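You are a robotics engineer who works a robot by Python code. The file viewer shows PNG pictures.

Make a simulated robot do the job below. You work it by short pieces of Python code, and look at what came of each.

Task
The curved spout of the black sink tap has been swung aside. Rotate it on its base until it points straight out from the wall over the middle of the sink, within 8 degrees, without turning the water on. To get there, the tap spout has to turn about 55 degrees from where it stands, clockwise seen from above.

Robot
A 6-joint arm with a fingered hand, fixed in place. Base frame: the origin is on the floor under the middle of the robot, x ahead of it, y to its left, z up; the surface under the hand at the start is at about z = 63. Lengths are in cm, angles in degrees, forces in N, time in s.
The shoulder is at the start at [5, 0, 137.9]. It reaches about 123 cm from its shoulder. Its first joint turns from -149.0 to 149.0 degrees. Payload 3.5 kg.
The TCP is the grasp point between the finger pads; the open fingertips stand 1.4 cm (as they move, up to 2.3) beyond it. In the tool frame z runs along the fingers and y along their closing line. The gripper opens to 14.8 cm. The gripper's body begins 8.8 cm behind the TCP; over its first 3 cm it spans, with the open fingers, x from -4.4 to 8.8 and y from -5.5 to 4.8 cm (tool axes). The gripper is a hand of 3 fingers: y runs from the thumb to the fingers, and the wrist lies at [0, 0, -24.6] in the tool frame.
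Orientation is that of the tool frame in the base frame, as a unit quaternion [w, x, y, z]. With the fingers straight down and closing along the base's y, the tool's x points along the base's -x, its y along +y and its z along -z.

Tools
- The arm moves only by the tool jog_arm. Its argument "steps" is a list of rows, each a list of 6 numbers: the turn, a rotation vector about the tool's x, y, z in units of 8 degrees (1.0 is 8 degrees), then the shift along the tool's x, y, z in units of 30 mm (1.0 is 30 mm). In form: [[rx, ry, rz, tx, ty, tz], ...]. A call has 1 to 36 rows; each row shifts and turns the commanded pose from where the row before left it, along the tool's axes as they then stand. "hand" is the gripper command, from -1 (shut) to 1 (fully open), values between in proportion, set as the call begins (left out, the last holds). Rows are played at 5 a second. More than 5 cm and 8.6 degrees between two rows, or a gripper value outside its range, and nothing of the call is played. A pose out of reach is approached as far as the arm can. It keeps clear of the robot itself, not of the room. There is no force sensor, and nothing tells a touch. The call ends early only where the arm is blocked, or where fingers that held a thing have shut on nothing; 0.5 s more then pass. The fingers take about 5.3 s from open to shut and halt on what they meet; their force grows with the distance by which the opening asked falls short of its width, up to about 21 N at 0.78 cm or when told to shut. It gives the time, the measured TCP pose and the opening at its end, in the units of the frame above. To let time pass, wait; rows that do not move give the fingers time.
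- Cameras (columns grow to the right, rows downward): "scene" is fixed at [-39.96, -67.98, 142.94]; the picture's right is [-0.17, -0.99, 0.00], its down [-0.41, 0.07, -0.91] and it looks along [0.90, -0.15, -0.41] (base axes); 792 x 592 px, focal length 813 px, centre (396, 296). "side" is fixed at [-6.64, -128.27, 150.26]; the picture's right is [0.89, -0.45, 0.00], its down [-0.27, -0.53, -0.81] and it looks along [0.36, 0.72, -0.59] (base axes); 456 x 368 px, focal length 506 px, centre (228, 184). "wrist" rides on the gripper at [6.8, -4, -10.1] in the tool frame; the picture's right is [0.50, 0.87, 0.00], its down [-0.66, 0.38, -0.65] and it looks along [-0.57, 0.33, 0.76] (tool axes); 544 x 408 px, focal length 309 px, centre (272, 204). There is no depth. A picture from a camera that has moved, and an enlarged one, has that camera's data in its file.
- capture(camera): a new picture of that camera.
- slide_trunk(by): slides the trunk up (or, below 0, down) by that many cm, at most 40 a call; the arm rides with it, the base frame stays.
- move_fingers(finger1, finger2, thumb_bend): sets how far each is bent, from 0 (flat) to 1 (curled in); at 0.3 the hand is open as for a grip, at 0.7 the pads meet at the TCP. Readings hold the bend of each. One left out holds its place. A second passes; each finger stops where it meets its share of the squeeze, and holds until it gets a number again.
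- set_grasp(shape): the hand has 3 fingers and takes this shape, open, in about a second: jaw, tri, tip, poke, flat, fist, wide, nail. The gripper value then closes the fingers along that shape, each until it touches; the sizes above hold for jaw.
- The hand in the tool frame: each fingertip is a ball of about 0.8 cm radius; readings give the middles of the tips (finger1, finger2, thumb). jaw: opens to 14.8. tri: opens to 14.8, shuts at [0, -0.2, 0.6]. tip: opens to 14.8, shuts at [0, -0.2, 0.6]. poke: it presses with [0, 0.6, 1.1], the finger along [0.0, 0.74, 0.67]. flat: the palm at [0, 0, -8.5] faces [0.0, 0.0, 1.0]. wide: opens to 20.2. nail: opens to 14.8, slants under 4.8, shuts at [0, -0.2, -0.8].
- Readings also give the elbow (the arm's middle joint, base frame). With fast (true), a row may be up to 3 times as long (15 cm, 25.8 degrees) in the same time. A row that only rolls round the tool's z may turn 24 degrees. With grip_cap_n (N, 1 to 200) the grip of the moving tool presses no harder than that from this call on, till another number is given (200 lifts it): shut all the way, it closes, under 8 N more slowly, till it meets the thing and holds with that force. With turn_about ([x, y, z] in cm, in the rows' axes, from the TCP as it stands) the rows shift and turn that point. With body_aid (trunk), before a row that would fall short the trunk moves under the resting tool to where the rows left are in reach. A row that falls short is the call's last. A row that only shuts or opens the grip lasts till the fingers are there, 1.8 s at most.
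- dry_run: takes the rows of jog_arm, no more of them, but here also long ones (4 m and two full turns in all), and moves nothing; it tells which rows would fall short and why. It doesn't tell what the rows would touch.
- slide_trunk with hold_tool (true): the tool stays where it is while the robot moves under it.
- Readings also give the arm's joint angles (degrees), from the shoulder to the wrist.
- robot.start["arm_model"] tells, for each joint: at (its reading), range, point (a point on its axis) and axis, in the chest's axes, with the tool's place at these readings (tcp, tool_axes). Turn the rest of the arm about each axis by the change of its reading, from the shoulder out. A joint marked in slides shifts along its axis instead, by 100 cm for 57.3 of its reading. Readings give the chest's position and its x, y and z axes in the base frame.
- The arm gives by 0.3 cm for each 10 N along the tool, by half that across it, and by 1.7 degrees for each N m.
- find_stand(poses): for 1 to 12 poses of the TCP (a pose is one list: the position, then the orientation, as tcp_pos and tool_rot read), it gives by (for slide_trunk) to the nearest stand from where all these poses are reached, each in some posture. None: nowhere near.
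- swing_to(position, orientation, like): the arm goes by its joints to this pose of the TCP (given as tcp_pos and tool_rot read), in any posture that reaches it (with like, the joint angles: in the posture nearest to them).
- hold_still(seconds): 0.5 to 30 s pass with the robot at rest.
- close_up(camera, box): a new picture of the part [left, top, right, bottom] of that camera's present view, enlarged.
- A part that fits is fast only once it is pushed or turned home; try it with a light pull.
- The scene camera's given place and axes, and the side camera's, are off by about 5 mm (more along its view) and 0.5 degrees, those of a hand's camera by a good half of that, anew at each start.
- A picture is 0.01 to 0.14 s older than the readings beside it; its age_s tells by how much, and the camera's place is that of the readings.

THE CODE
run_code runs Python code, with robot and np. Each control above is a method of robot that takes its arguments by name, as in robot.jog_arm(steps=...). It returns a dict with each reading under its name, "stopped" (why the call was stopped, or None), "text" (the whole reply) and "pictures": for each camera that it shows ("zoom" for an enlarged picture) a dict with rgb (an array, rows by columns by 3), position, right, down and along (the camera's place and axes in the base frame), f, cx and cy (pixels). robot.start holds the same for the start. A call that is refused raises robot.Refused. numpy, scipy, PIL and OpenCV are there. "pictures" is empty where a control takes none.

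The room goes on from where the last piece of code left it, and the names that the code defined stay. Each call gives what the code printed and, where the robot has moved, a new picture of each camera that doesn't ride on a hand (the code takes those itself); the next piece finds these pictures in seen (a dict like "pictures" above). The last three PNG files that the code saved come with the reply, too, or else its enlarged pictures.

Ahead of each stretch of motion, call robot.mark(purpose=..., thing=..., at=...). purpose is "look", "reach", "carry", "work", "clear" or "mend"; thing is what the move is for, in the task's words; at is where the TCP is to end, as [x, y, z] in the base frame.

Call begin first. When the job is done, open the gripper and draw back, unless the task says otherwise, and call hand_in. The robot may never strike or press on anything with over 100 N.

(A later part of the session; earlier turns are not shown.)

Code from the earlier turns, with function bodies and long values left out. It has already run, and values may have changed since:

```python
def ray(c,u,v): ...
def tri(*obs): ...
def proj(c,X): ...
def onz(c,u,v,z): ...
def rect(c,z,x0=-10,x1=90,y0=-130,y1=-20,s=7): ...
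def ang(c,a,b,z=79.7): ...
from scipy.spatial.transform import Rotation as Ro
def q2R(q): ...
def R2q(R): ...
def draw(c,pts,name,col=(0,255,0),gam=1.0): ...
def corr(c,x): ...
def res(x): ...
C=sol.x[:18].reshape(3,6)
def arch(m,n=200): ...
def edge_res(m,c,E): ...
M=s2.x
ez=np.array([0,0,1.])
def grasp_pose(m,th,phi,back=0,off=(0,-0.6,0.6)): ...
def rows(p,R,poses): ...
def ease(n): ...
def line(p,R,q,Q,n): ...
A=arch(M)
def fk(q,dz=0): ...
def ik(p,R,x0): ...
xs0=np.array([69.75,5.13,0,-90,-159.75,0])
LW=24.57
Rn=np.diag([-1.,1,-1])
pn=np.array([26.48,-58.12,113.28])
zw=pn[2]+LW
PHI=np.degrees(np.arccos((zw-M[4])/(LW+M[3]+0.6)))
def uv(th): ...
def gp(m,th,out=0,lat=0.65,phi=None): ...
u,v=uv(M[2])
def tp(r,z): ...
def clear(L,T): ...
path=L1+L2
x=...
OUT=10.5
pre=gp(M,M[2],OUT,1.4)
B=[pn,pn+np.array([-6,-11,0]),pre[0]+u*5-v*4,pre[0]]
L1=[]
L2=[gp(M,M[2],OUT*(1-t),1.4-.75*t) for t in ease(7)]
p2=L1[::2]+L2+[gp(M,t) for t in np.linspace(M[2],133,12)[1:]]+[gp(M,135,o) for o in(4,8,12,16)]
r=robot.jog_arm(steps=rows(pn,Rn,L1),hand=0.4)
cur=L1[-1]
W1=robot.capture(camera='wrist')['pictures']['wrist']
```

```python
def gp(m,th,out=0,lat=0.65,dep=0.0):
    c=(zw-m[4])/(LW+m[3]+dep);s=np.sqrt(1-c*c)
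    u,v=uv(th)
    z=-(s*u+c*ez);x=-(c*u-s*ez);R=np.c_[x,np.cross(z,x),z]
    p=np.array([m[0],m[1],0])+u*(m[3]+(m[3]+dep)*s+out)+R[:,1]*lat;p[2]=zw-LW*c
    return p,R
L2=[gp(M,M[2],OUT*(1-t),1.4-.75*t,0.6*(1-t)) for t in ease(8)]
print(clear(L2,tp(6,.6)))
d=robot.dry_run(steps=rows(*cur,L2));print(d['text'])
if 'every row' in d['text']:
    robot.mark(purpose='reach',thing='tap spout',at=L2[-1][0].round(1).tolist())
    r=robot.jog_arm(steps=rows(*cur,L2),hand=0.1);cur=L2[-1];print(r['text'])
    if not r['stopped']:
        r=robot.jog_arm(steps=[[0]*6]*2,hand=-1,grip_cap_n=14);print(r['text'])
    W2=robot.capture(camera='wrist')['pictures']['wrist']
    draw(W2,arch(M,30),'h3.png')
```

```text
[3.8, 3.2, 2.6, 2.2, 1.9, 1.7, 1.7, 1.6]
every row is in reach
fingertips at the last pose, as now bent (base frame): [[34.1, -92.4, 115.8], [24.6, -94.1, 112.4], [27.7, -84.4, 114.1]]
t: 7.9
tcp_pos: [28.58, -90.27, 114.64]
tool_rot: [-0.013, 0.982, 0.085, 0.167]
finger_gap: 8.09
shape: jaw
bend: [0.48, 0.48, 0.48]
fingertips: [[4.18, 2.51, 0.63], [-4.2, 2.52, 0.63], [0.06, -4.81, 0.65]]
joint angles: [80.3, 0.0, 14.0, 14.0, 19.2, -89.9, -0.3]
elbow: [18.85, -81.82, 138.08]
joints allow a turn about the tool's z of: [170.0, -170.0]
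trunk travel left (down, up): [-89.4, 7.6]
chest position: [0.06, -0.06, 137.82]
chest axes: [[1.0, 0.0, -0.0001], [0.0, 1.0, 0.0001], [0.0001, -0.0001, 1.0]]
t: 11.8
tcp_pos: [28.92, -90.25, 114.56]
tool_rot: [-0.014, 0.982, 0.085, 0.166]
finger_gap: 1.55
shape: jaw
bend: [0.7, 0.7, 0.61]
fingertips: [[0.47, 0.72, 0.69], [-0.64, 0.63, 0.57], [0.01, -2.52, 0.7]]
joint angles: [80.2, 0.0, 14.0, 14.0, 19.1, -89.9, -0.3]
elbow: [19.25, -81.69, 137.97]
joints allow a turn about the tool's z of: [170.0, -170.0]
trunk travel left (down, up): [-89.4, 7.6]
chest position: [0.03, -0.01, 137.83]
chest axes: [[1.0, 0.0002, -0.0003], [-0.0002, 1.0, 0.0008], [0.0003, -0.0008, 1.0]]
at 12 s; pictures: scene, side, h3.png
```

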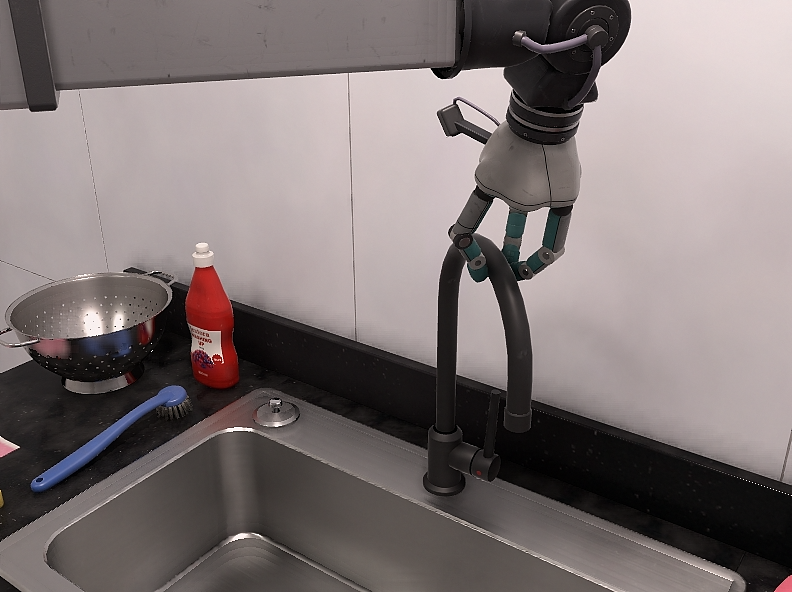

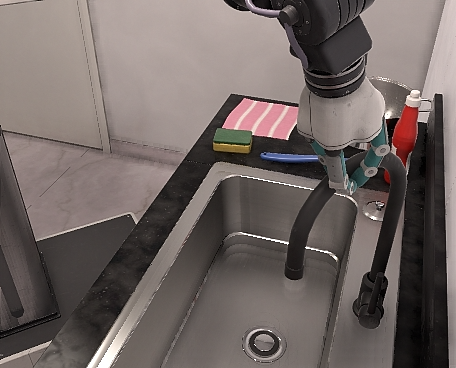

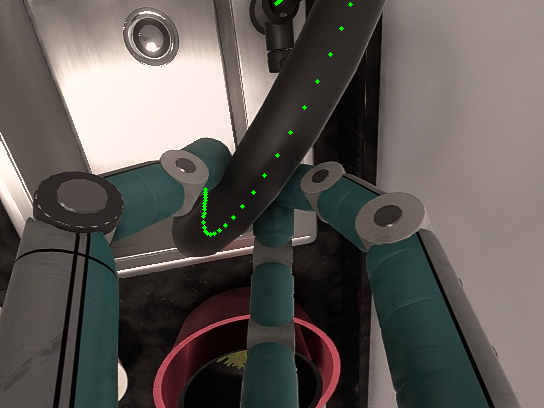

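```python
Y1=robot.close_up(camera='scene',box=[380,210,600,520])['pictures']['zoom']
Y2=robot.close_up(camera='side',box=[270,130,440,340])['pictures']['zoom']
def outlet(th,z=100.79):return np.array([M[0],M[1],z])+uv(th)[0]*2*M[3]
for th in(190,188,187,186,185):print(th,proj(corr(Y1,C[0]),outlet(th)).round(1),proj(corr(Y2,C[1]),outlet(th)).round(1))
m=M.copy();m[2]=187
draw(corr(Y1,C[0]),arch(m,20),'h1.png',gam=.7);draw(corr(Y2,C[1]),arch(m,20),'h2.png',gam=.7)
```

```text
190 [461.8 408.2] [179.1 258. ]
188 [450.1 410.6] [173.3 252.9]
187 [444.1 411.7] [170.5 250.3]
186 [438.  412.8] [167.8 247.6]
185 [431.9 413.8] [165.2 245. ]
at 12 s; pictures: h1.png, h2.png
```

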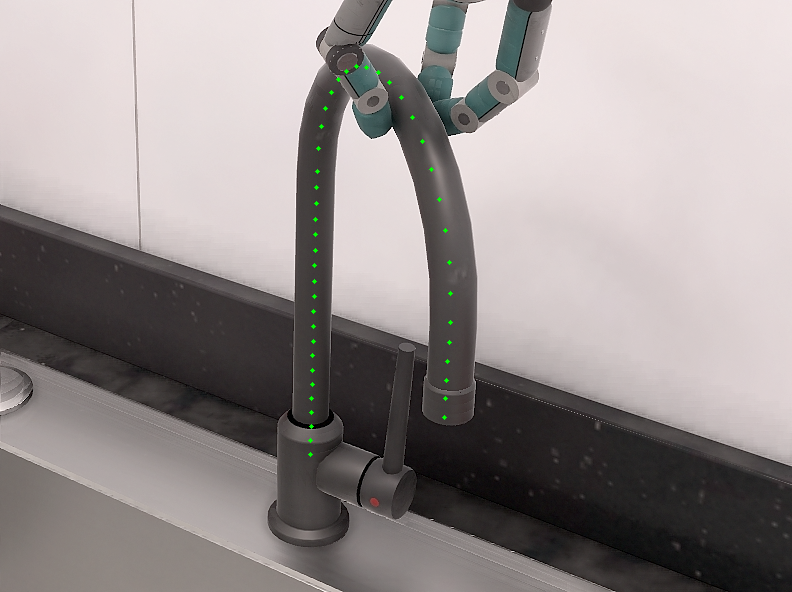

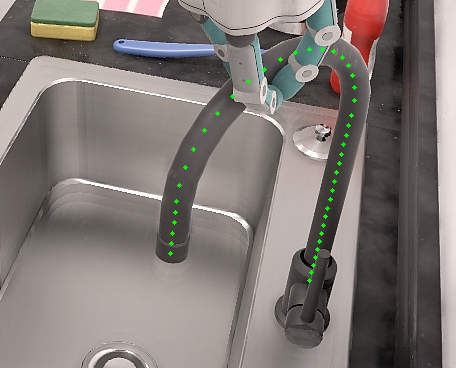

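```python
TH=M[2]-52.5
L3=[gp(M,M[2]-52.5*t) for t in ease(15)]
d=robot.dry_run(steps=rows(*cur,L3));print(d['text'])
if 'every row' in d['text']:
    robot.mark(purpose='work',thing='tap spout',at=L3[-1][0].round(1).tolist())
    r=robot.jog_arm(steps=rows(*cur,L3));cur=L3[-1];print(r['text'],cur[0])
    Y1=robot.close_up(camera='scene',box=[280,210,560,520])['pictures']['zoom']
    Y2=robot.close_up(camera='side',box=[240,100,440,340])['pictures']['zoom']
    W3=robot.capture(camera='wrist')['pictures']['wrist']
    m=M.copy();m[2]=135
    draw(corr(Y1,C[0]),arch(m,20),'h1.png',gam=.7);draw(corr(Y2,C[1]),arch(m,20),'h2.png',gam=.7);draw(W3,arch(m,20),'h3.png',gam=.7)
    for th in(139,137,135,133):print(th,proj(corr(Y1,C[0]),outlet(th)).round(1),proj(corr(Y2,C[1]),outlet(th)).round(1))
```

```text
every row is in reach
fingertips at the last pose, as now bent (base frame): [[31.2, -80.6, 114.3], [30.4, -79.9, 113.9], [33.0, -77.9, 114.0]]
t: 15.2
tcp_pos: [31.15, -79.8, 114.56]
tool_rot: [0.06, 0.919, -0.358, 0.153]
finger_gap: 1.54
shape: jaw
bend: [0.7, 0.7, 0.61]
fingertips: [[0.47, 0.72, 0.69], [-0.64, 0.63, 0.57], [0.01, -2.52, 0.7]]
joint angles: [74.8, 0.0, 9.5, 9.5, 10.4, -74.0, 56.3]
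elbow: [22.78, -64.62, 137.89]
joints allow a turn about the tool's z of: [110.0, -220.0]
trunk travel left (down, up): [-89.4, 7.6]
chest position: [0.03, -0.01, 137.84]
chest axes: [[1.0, -0.0001, -0.0003], [0.0001, 1.0, 0.0008], [0.0003, -0.0008, 1.0]] [ 31.15797443 -79.74803048 114.64593235]
139 [276.8 392.5] [166.2 158. ]
137 [266.3 388.9] [167.5 154.2]
135 [256.2 385.1] [169.  150.5]
133 [246.4 381.1] [170.7 146.9]
at 15 s; pictures: scene, side, h1.png, h2.png, h3.png
```

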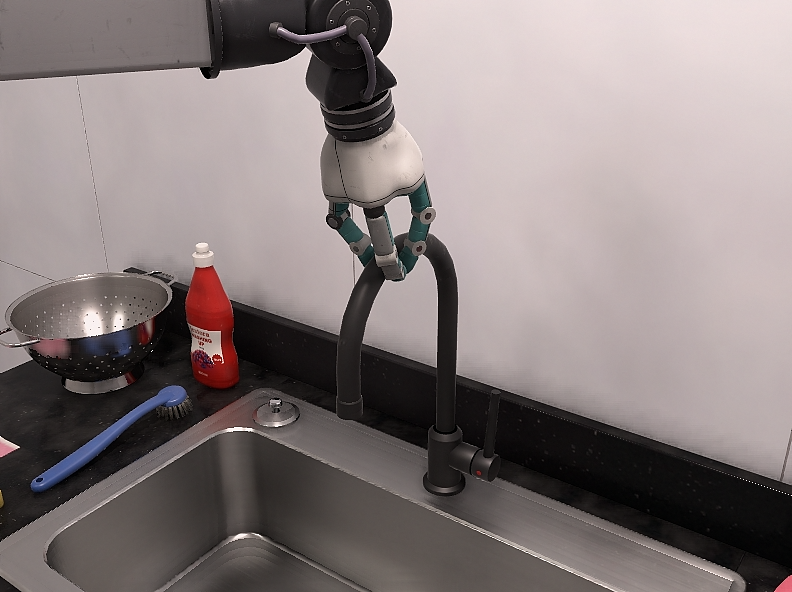

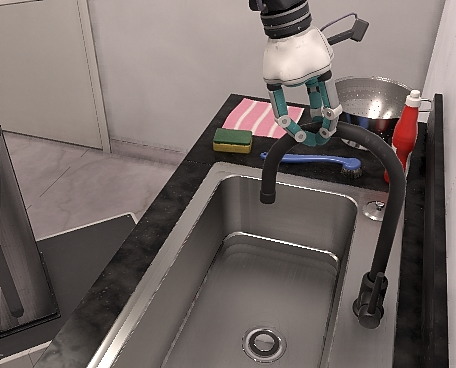

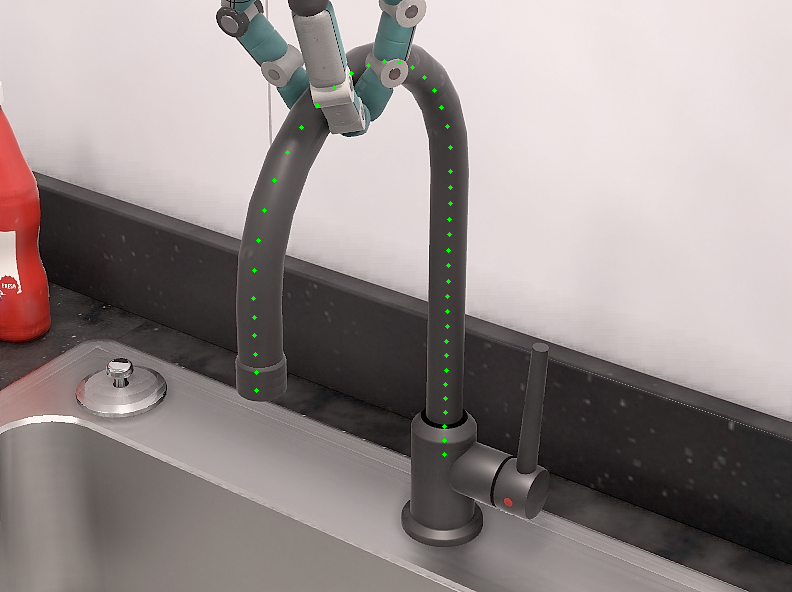

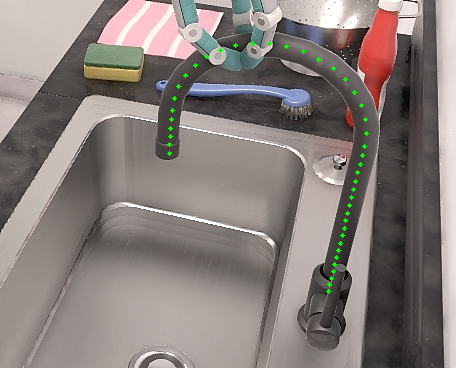

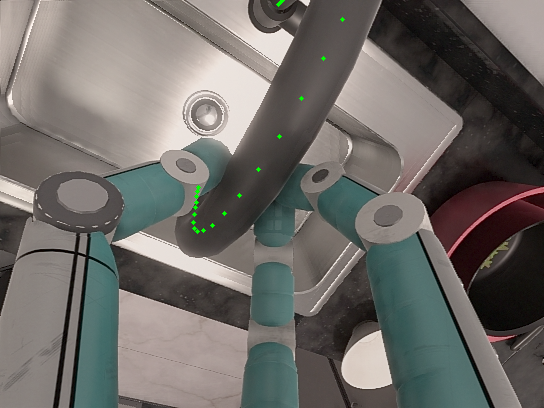

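```python
end=cur[0]+uv(136)[0]*19
L4=line(*cur,end,cur[1],9)
d=robot.dry_run(steps=rows(*cur,L4));print(d['text'])
if 'every row' in d['text']:
    robot.mark(purpose='clear',thing='tap spout',at=end.round(1).tolist())
    r=robot.jog_arm(steps=[[0]*6],hand=1);print(r['text'])
    if r['finger_gap']>5:
        r=robot.jog_arm(steps=rows(*cur,L4));cur=L4[-1];print(r['text'])
    Y1=robot.close_up(camera='scene',box=[280,210,560,520])['pictures']['zoom']
    Y2=robot.close_up(camera='side',box=[240,100,440,340])['pictures']['zoom']
    draw(corr(Y1,C[0]),arch(m,20),'h1.png',gam=.7);draw(corr(Y2,C[1]),arch(m,20),'h2.png',gam=.7)
```

```text
every row is in reach
fingertips at the last pose, as now bent (base frame): [[17.5, -67.4, 114.3], [16.7, -66.7, 113.9], [19.3, -64.7, 114.0]]
t: 16.5
tcp_pos: [31.11, -79.73, 114.77]
tool_rot: [0.06, 0.919, -0.357, 0.154]
finger_gap: 14.78
shape: jaw
bend: [0.3, 0.3, 0.3]
fingertips: [[7.1, 4.1, 0.59], [-6.99, 4.13, 0.58], [0.02, -8.2, 0.57]]
joint angles: [74.8, 0.0, 9.5, 9.5, 10.4, -74.0, 56.3]
elbow: [22.78, -64.62, 137.89]
joints allow a turn about the tool's z of: [110.0, -220.0]
trunk travel left (down, up): [-89.4, 7.6]
chest position: [0.06, 0.08, 137.99]
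chest axes: [[1.0, 0.0, 0.0], [0.0, 1.0, 0.0001], [0.0, -0.0001, 1.0]]
t: 18.9
tcp_pos: [17.62, -66.37, 114.65]
tool_rot: [0.06, 0.919, -0.357, 0.156]
finger_gap: 14.78
shape: jaw
bend: [0.3, 0.3, 0.3]
fingertips: [[7.1, 4.1, 0.59], [-6.99, 4.13, 0.58], [0.02, -8.2, 0.57]]
joint angles: [83.8, 0.0, 5.0, 5.0, 12.9, -75.8, 47.0]
elbow: [10.58, -50.87, 137.92]
joints allow a turn about the tool's z of: [120.0, -220.0]
trunk travel left (down, up): [-89.4, 7.6]
chest position: [0.06, 0.08, 137.99]
chest axes: [[1.0, 0.0, 0.0], [0.0, 1.0, 0.0001], [0.0, -0.0001, 1.0]]
at 19 s; pictures: scene, side, h1.png, h2.png
```

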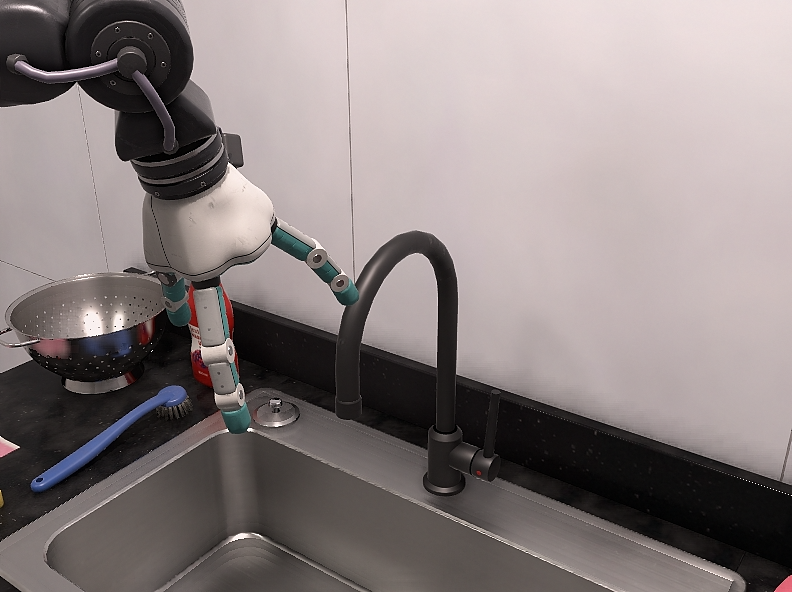

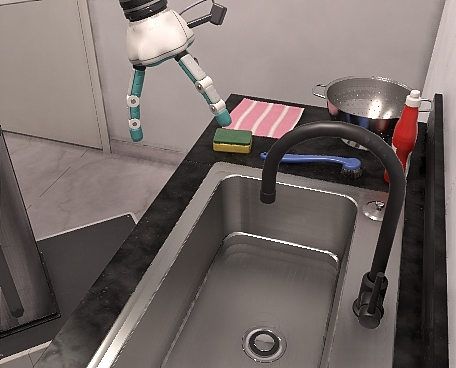

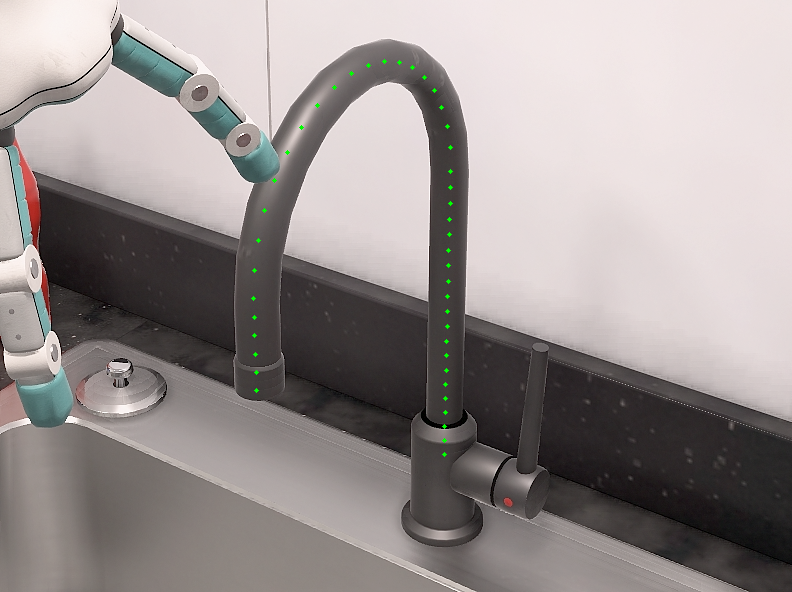

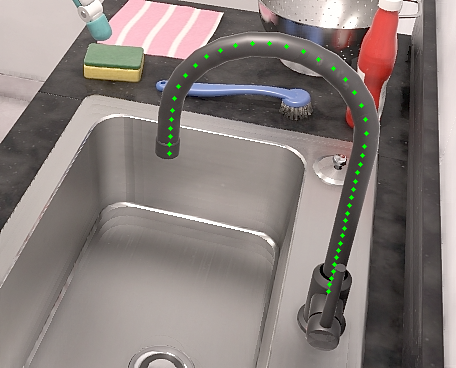

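Request:
hand_in()

```text
Handed in.
```

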